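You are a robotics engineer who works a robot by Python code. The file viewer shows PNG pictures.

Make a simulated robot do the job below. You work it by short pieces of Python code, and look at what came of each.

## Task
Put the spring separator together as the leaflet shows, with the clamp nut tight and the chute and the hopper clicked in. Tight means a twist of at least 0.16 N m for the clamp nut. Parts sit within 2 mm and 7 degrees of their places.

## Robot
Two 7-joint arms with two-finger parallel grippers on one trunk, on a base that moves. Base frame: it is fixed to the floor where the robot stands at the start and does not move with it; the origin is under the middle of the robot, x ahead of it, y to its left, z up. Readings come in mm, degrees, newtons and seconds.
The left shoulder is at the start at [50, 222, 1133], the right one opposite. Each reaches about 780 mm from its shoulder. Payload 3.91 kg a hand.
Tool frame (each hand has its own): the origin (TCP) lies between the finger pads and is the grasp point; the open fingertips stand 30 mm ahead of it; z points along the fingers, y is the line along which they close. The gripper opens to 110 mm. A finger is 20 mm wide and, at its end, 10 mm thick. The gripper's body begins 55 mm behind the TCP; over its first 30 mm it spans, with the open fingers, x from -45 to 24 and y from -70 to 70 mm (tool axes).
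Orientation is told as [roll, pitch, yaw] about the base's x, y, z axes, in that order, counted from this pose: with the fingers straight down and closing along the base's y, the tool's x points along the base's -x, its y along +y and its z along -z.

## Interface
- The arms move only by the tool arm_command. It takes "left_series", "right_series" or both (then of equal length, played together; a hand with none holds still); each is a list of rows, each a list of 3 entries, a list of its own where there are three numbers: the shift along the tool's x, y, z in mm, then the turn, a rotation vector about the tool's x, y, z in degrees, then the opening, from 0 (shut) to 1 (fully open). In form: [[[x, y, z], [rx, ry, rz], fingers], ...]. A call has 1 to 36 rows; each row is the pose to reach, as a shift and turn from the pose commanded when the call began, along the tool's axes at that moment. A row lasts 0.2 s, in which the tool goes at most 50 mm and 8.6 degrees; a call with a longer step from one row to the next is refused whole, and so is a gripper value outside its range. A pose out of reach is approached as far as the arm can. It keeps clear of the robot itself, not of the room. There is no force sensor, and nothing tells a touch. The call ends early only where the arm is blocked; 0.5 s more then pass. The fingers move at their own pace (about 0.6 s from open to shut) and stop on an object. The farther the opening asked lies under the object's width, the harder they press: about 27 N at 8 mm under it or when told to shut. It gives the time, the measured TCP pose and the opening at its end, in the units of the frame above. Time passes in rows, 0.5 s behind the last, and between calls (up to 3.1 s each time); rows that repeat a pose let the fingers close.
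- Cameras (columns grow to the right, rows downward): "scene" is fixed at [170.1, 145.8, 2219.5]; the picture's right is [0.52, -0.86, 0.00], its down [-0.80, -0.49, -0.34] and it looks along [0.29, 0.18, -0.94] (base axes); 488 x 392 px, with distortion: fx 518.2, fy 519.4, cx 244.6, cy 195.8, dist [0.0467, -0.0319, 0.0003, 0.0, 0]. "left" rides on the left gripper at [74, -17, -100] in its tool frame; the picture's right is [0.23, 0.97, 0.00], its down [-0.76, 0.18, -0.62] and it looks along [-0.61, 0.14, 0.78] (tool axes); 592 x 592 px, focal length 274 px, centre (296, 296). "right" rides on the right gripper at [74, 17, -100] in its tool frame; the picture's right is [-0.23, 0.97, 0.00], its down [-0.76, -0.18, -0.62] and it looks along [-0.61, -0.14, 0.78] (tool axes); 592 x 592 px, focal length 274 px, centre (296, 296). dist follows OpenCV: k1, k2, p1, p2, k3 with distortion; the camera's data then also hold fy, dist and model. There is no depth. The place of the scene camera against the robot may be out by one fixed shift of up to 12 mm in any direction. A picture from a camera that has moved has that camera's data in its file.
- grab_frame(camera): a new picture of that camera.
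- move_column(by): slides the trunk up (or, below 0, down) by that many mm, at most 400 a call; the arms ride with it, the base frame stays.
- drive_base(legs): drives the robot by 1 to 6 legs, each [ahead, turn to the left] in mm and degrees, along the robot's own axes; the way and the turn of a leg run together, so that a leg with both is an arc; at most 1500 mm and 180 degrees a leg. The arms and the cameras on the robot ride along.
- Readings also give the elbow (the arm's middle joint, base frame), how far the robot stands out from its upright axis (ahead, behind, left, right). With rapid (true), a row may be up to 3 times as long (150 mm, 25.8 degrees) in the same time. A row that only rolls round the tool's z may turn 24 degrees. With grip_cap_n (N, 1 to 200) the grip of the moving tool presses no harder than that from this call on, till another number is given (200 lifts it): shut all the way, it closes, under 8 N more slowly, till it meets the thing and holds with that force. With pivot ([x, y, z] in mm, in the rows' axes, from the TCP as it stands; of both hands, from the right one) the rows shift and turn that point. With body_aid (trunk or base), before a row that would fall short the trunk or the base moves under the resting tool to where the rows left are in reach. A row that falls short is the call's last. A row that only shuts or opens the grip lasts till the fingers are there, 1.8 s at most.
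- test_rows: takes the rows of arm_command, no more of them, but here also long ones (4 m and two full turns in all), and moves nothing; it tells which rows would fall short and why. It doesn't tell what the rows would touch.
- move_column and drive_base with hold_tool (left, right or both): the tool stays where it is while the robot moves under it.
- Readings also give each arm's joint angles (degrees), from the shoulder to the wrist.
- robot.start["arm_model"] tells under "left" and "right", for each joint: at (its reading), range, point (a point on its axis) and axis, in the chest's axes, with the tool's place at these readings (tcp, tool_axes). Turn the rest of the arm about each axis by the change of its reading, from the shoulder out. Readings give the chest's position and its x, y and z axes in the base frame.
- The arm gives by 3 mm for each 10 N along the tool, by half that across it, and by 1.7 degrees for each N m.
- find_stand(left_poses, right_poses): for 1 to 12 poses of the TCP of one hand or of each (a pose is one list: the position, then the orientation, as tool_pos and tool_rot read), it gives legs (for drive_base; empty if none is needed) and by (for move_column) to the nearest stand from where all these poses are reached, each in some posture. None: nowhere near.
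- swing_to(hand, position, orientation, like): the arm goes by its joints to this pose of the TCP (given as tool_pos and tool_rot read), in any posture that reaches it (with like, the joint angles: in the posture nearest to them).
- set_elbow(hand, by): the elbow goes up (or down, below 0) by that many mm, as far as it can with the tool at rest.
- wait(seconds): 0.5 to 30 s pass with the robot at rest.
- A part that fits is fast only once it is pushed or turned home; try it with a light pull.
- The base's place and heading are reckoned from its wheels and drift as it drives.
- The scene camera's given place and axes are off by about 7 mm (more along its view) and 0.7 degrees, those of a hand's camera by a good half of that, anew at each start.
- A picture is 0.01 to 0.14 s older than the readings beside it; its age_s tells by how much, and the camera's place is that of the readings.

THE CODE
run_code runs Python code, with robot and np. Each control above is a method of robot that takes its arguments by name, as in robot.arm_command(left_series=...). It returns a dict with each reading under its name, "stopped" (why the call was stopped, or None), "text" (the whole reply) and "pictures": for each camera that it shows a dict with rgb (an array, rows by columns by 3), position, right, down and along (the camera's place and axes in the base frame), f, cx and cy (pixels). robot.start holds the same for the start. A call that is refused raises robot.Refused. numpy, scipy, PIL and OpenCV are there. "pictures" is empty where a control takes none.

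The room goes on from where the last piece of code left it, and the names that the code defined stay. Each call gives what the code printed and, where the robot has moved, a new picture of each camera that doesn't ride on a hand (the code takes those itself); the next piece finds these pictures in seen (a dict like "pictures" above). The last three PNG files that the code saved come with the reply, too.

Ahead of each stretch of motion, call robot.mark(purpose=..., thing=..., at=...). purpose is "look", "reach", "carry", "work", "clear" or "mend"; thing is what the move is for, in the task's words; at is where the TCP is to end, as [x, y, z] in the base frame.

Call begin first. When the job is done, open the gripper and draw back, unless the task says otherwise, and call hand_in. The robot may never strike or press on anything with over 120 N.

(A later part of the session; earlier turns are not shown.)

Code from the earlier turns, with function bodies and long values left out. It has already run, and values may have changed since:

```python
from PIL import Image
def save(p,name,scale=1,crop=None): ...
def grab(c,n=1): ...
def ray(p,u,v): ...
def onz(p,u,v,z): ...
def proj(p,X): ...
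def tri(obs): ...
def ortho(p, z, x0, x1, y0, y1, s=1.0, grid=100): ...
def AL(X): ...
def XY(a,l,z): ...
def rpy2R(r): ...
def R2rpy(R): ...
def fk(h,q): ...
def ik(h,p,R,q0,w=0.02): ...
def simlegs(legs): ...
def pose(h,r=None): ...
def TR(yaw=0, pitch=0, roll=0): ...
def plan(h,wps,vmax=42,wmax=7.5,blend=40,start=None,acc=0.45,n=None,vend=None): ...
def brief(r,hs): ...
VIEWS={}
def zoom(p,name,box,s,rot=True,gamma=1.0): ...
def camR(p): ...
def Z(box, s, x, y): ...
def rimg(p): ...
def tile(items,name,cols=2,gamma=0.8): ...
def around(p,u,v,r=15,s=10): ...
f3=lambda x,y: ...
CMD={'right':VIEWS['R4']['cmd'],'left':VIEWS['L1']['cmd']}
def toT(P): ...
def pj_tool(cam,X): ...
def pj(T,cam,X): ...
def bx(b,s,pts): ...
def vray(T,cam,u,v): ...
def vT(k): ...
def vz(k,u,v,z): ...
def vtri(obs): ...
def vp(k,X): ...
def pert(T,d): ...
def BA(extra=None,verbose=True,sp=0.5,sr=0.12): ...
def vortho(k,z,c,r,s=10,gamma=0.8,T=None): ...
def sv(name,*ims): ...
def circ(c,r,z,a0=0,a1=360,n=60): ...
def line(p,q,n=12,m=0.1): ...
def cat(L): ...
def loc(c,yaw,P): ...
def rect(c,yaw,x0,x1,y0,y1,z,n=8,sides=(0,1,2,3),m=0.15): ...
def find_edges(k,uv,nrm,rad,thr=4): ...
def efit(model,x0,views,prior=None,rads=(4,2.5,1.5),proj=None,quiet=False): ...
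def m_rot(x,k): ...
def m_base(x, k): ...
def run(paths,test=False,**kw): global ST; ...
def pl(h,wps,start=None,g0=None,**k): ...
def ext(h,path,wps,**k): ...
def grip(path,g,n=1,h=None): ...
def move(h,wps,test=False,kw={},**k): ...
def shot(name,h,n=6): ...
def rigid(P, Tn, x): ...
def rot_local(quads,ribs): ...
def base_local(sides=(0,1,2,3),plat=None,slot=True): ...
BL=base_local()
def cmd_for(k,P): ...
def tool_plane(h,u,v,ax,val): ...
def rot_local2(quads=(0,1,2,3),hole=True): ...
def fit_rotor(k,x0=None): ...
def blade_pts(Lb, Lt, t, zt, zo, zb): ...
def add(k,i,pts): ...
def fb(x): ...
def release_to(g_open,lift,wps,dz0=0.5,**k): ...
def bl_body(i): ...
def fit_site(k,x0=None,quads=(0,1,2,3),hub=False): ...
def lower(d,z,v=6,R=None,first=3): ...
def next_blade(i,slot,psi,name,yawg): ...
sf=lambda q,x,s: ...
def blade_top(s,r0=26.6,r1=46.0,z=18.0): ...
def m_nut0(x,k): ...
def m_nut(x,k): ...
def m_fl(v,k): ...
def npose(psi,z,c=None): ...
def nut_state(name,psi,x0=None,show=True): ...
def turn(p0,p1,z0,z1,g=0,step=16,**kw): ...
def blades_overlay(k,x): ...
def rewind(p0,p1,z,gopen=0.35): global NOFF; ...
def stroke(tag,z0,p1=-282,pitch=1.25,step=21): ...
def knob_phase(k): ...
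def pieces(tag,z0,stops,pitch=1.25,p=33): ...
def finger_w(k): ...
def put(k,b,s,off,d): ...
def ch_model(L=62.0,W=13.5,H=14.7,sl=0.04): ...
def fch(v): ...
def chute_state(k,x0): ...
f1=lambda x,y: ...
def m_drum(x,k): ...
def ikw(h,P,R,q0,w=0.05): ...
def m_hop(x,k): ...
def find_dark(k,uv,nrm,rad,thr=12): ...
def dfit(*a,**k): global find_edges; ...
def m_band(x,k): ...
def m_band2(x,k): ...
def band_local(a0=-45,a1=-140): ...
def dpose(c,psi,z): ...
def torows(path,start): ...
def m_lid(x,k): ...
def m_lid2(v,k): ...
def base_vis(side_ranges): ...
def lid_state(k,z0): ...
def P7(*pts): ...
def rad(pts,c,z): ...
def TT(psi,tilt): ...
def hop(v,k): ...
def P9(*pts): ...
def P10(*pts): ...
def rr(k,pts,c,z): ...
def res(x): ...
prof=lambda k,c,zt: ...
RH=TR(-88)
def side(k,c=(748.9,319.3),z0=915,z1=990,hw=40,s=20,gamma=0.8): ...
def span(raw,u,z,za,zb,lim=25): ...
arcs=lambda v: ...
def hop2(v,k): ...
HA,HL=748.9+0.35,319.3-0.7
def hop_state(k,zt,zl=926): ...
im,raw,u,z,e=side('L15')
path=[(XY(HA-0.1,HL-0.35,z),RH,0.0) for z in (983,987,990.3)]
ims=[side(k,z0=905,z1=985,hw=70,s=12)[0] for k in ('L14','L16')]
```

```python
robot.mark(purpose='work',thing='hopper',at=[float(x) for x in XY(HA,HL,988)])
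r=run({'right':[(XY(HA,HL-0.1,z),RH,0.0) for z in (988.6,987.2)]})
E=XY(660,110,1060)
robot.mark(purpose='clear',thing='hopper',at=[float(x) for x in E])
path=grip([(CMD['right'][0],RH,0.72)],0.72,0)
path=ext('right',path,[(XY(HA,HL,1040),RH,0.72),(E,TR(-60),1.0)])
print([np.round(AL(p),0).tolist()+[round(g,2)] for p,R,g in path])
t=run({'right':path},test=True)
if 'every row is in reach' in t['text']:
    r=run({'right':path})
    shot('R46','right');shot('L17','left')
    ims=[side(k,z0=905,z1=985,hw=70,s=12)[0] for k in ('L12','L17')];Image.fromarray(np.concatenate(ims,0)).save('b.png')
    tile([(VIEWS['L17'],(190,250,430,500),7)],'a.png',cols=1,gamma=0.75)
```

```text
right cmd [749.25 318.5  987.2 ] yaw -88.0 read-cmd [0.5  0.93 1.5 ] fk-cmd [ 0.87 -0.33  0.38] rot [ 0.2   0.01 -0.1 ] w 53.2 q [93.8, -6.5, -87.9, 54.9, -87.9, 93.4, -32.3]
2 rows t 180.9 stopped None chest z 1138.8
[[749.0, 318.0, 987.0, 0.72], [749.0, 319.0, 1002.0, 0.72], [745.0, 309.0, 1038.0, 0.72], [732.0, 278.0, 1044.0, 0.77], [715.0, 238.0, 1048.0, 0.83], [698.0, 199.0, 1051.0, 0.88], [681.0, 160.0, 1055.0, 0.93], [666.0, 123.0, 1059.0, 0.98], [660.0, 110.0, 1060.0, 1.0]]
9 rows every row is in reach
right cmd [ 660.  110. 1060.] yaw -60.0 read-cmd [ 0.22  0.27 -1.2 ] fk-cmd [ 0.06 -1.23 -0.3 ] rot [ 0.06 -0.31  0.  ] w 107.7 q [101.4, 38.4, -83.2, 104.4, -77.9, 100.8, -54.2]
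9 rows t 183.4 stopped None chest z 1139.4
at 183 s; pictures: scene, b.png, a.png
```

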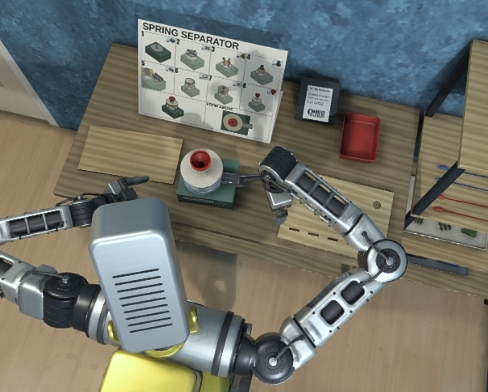

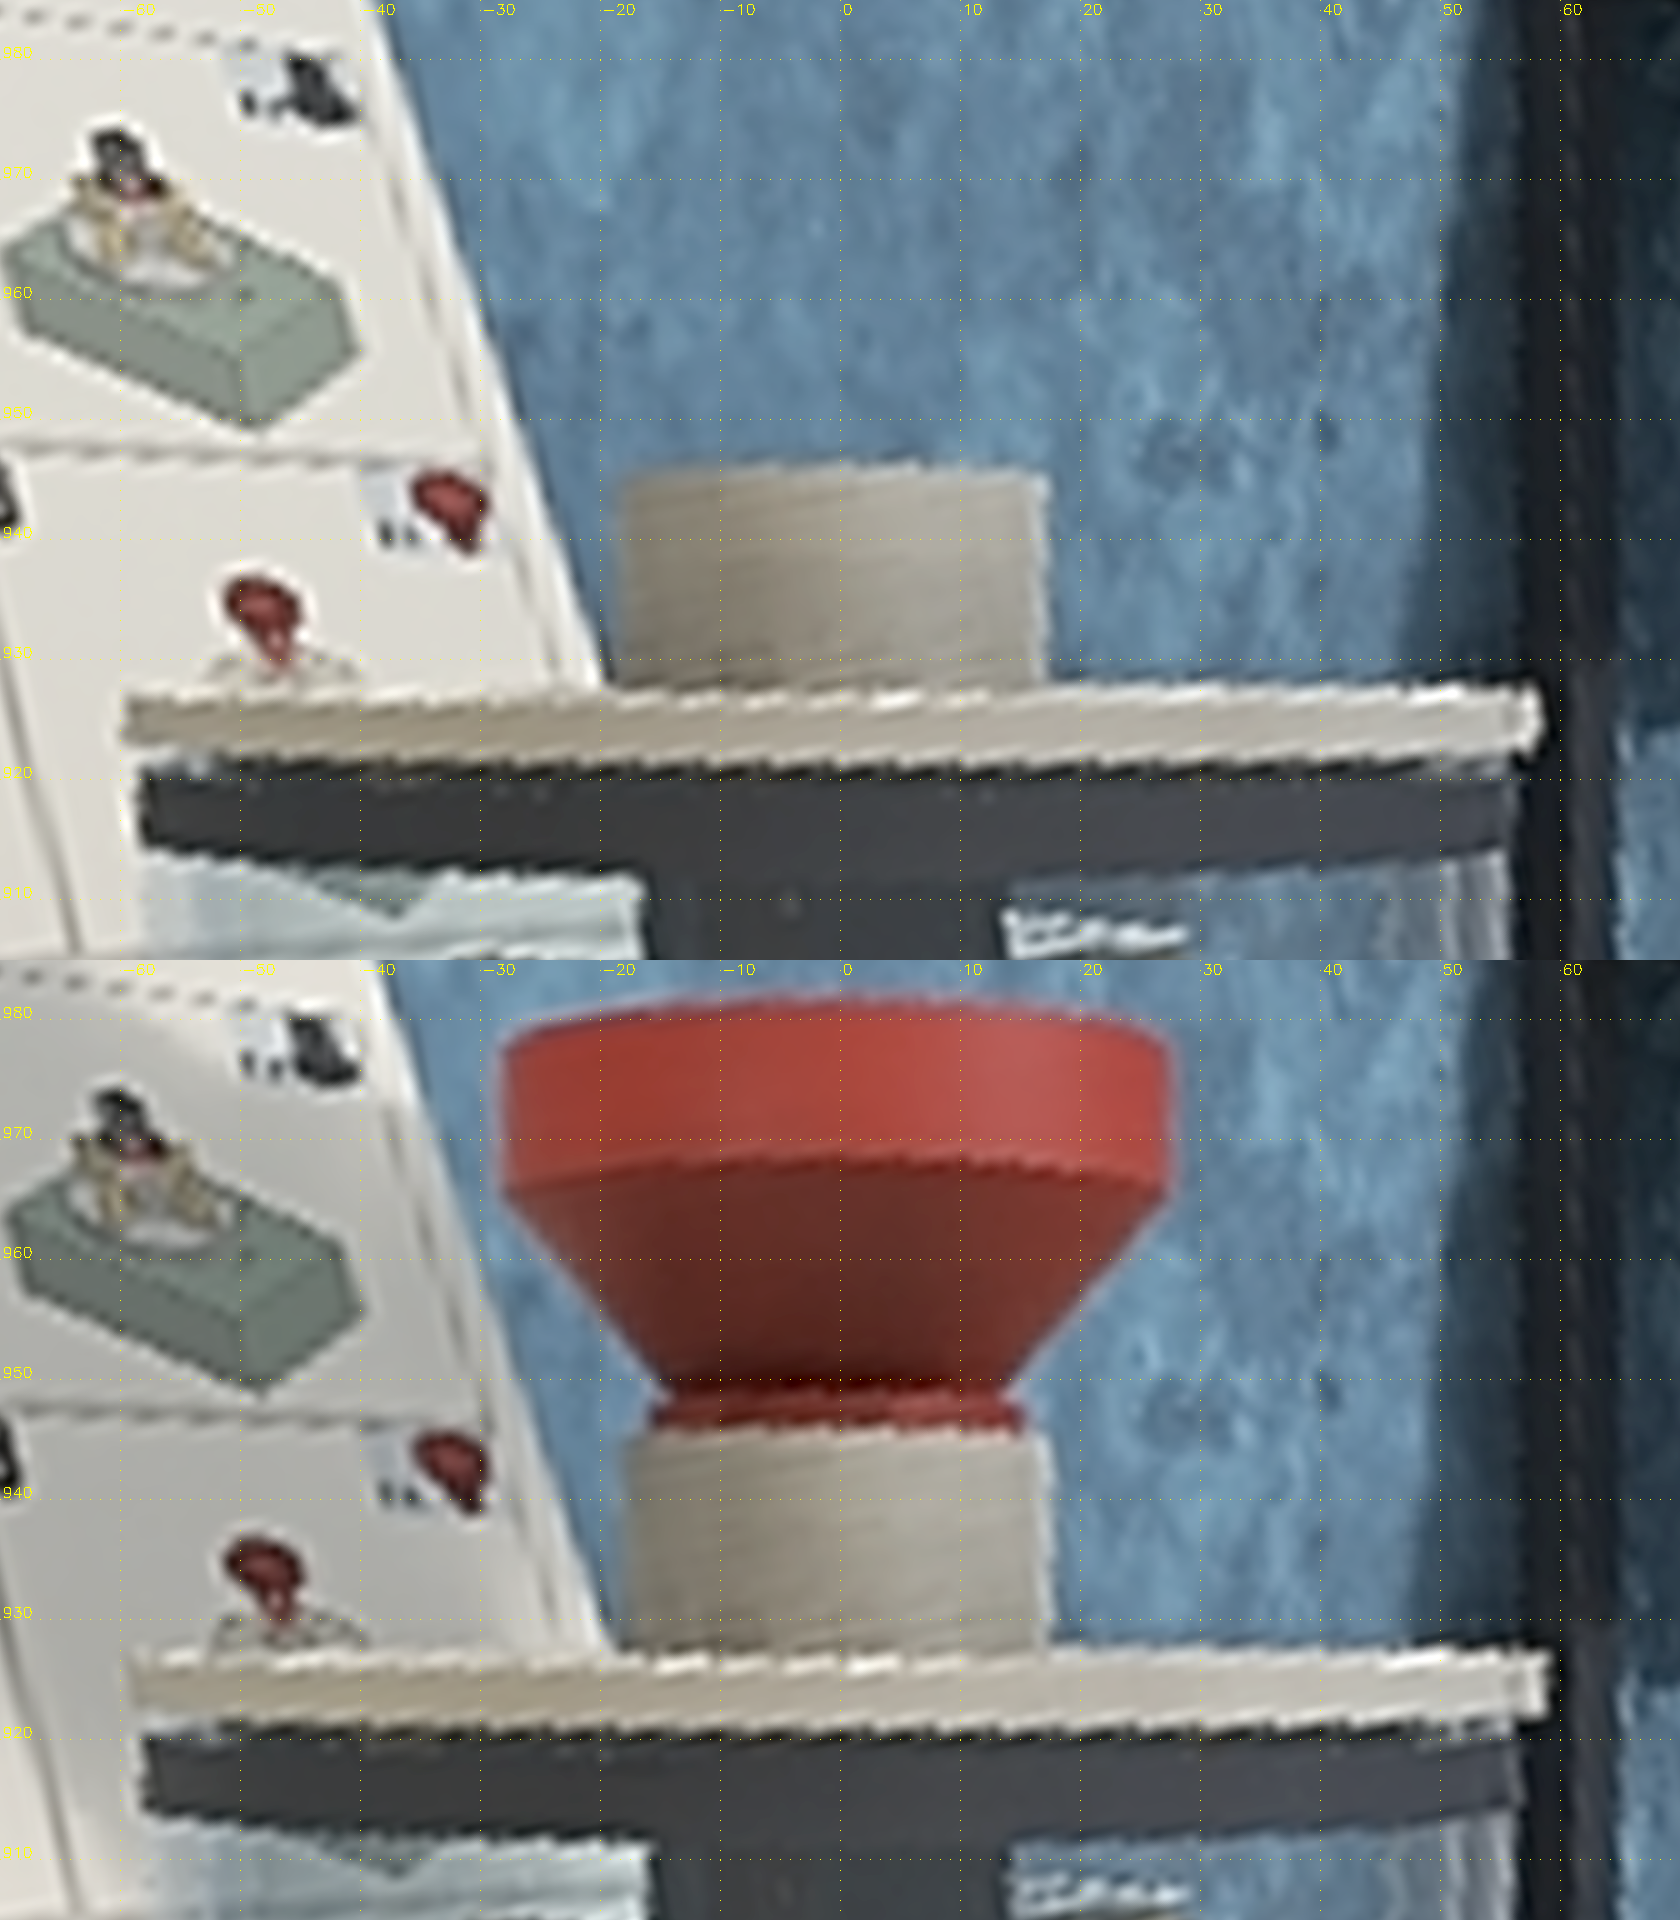

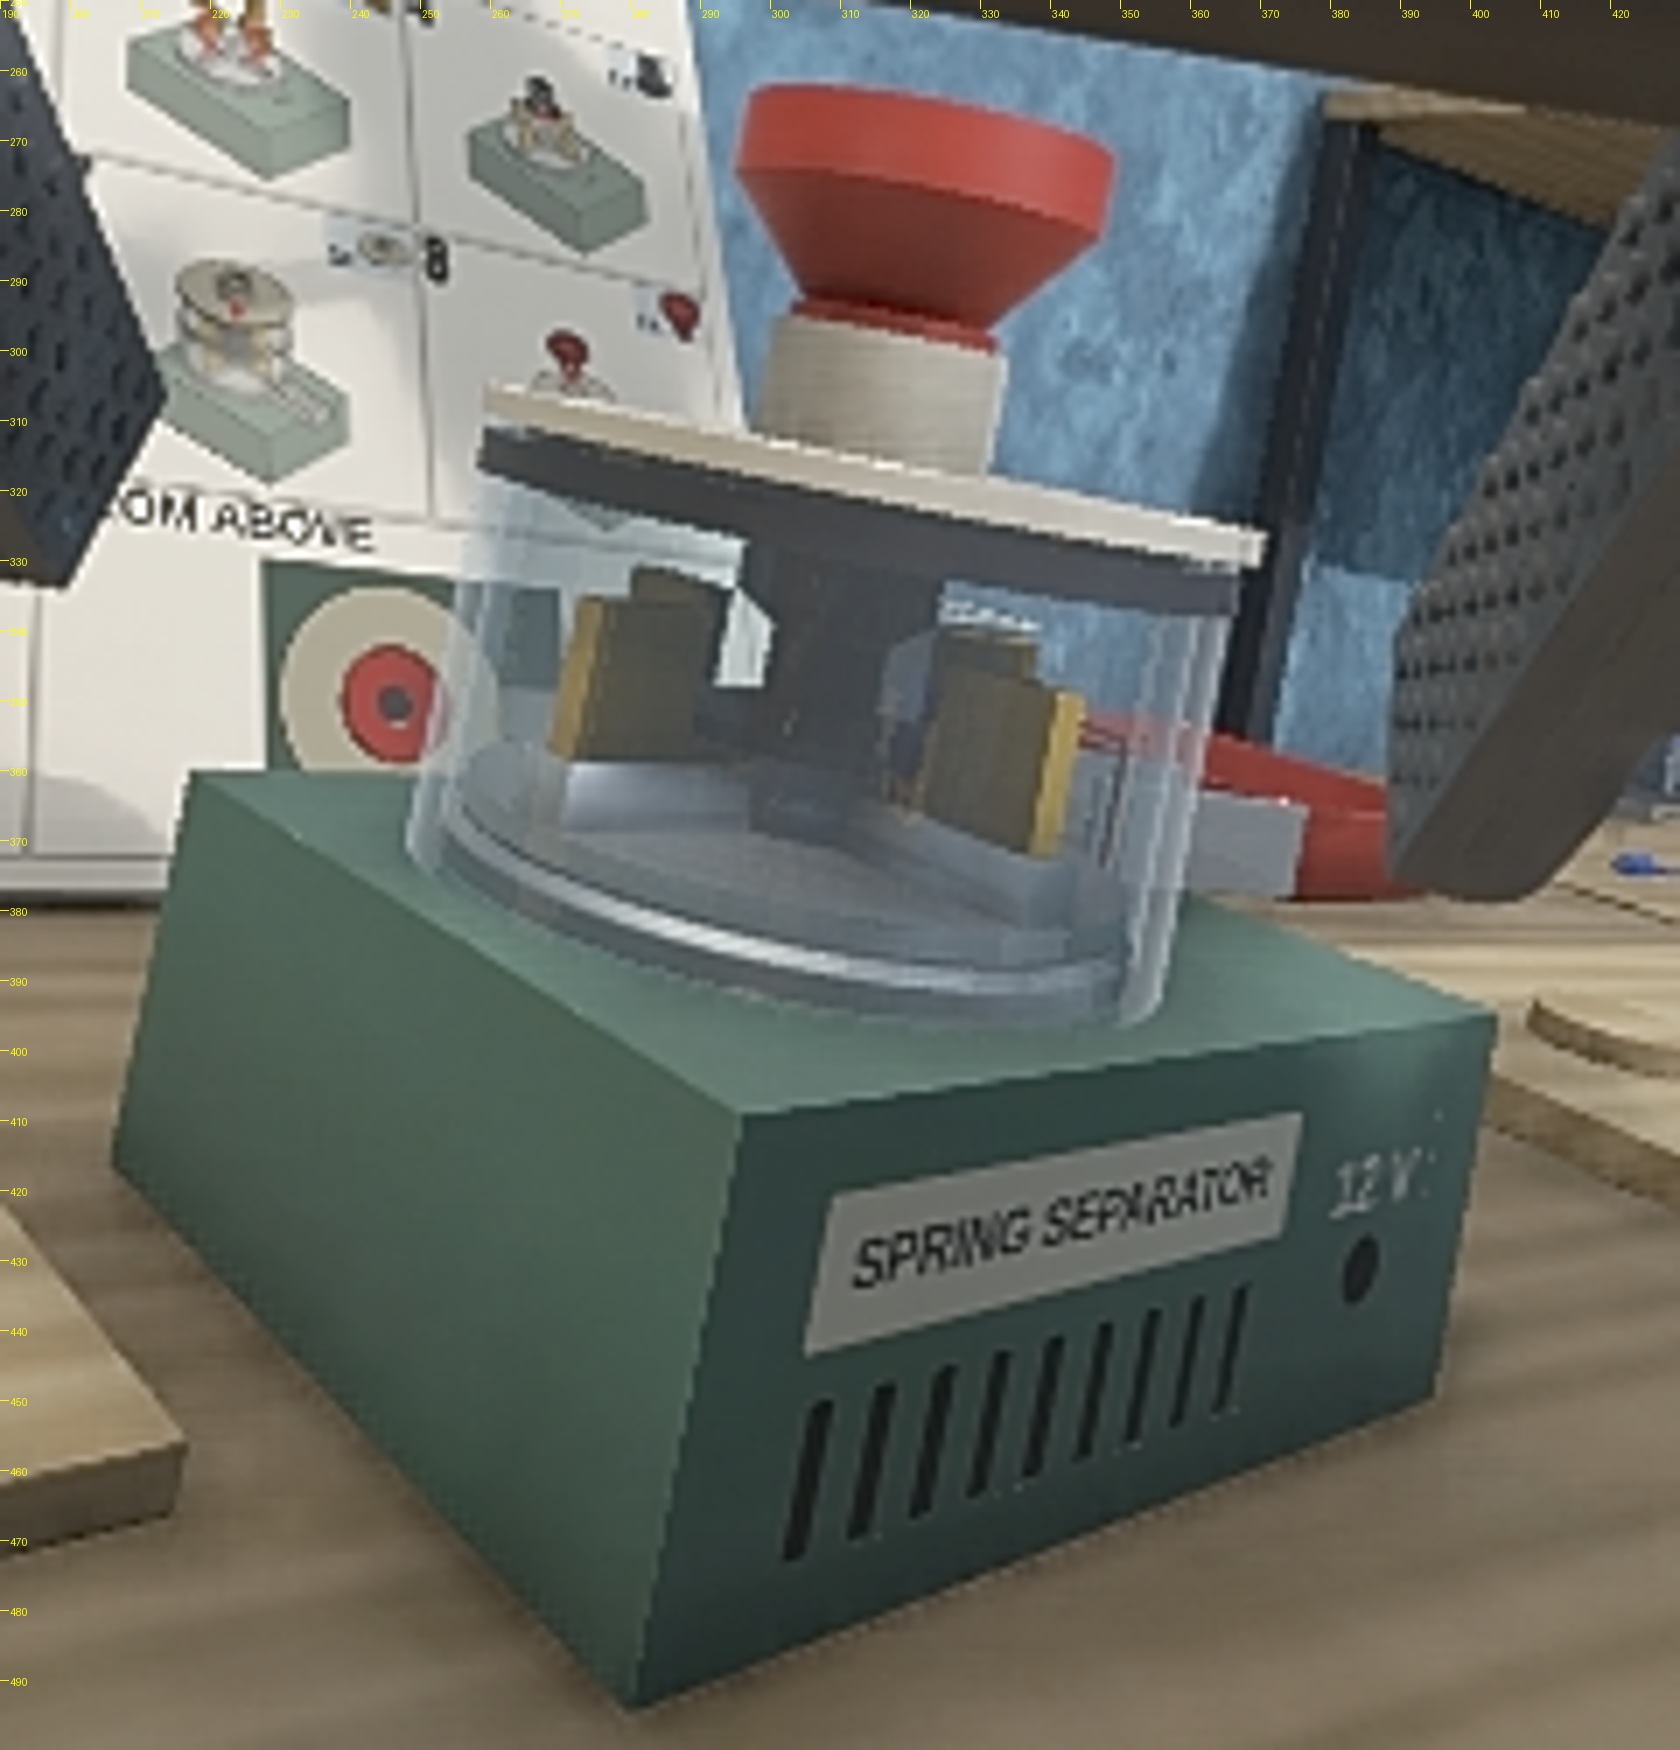

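```python
tile([(VIEWS['R46'],(0,200,592,592),3)],'a.png',cols=1,gamma=0.8)
sc=robot.grab_frame(camera='scene')['pictures']['scene']['rgb']
s0=robot.start['pictures']['scene']['rgb']
Image.fromarray(np.concatenate([np.array(Image.fromarray(x).resize((976,784),Image.BICUBIC)) for x in (s0,sc)],1)).save('b.png')
p,R=CMD['left'];w=98.5
pts=np.array([AL(p+R@np.array([x,s*(w/2+t),zz])) for x in(-10,10) for s in(-1,1) for t in (0,10) for zz in (30,0,-30)])
rr=np.hypot(pts[:,0]-749,pts[:,1]-319.3);print('min gap to lid/drum',rr.min()-58)
B=rigid(*BL,[749.3,319.2,859.7,0,0,4.15])[0];print('min gap to housing',np.linalg.norm(pts[:,None]-B[None],axis=2).min())
```

```text
min gap to lid/drum 85.574576024478
min gap to housing 84.7199209857544
at 183 s; pictures: a.png, b.png
```

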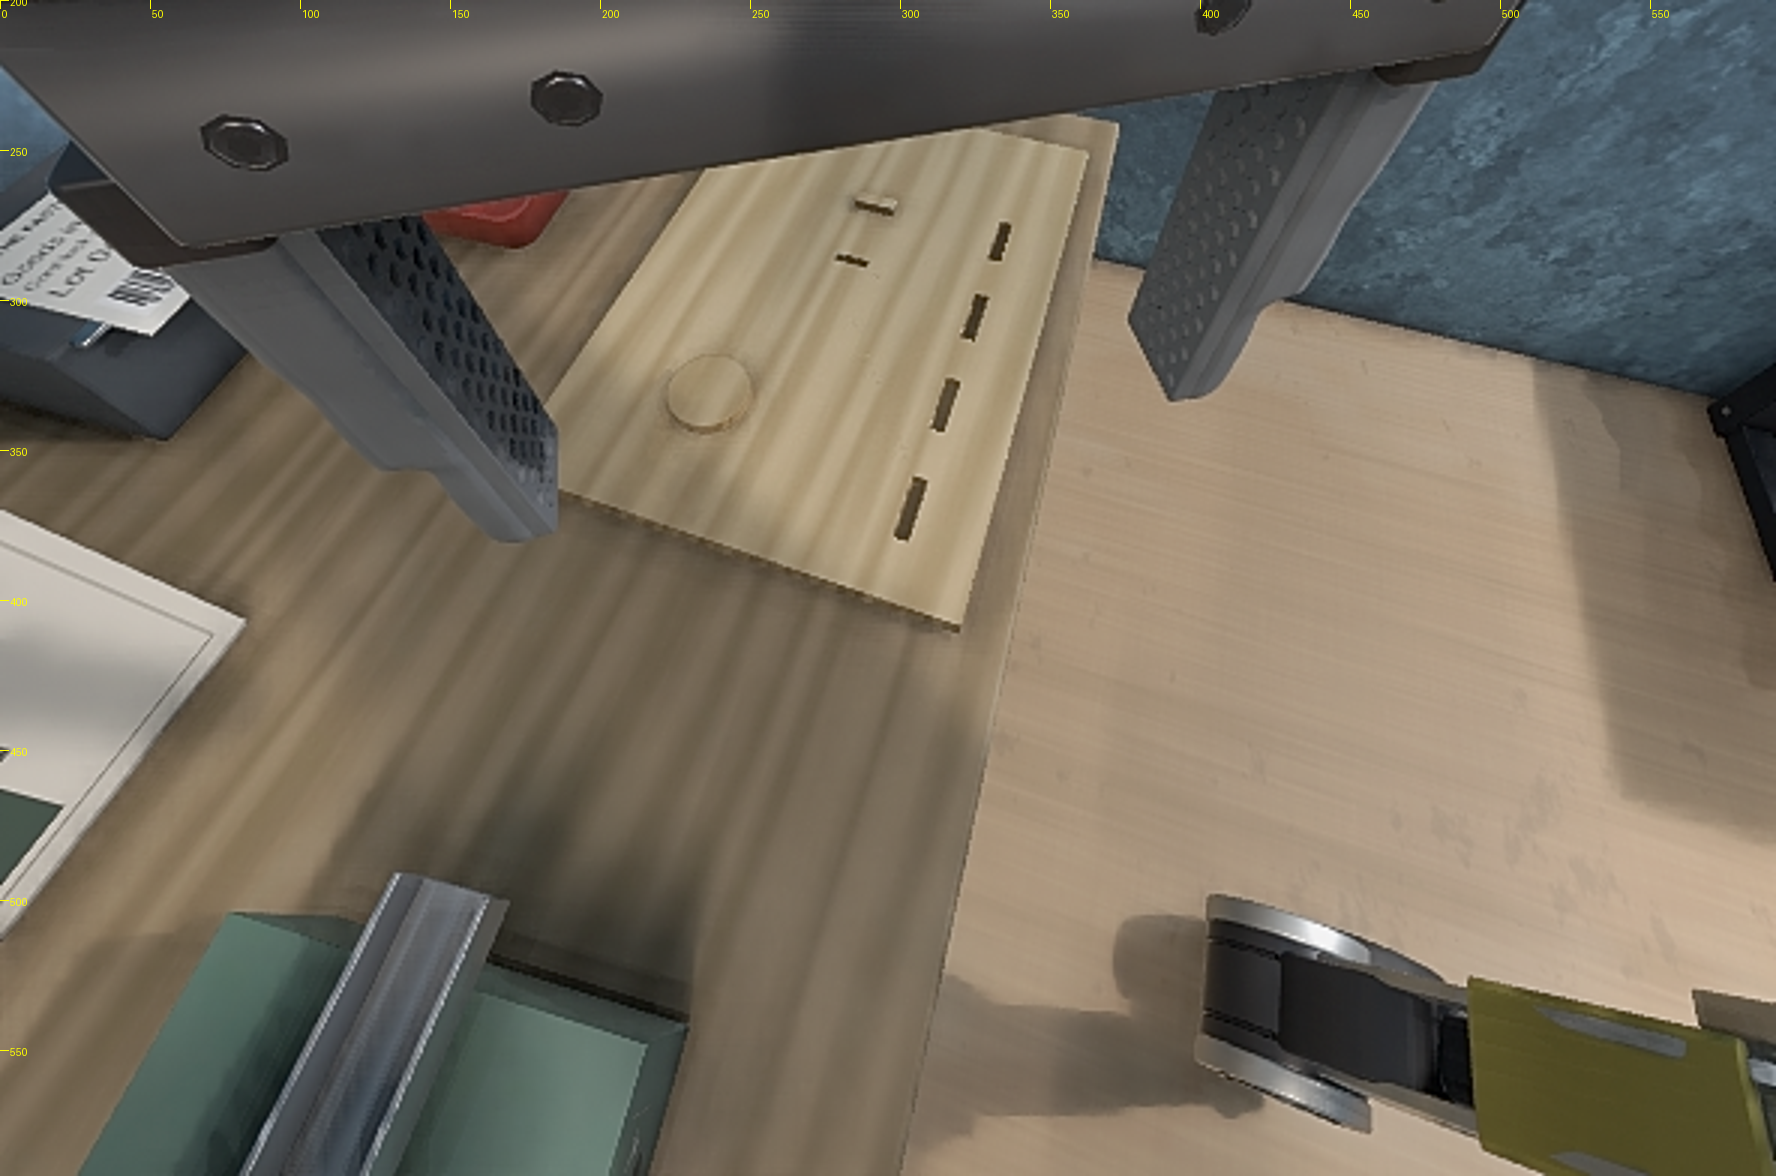

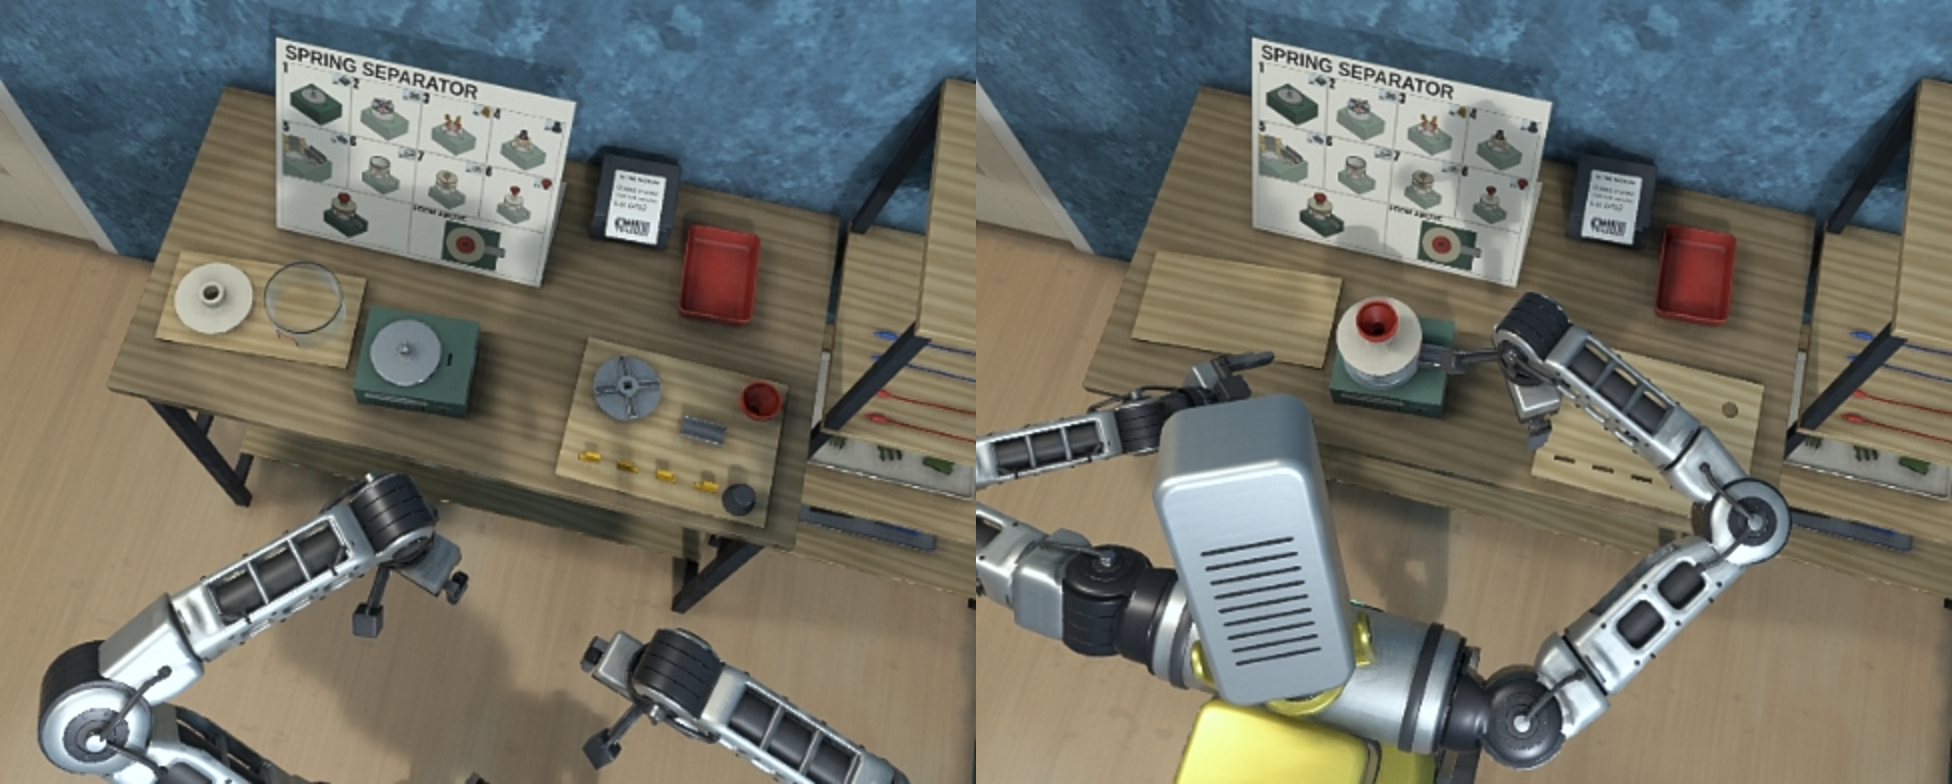

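Request:
hand_in()

```text
Handed in.
```

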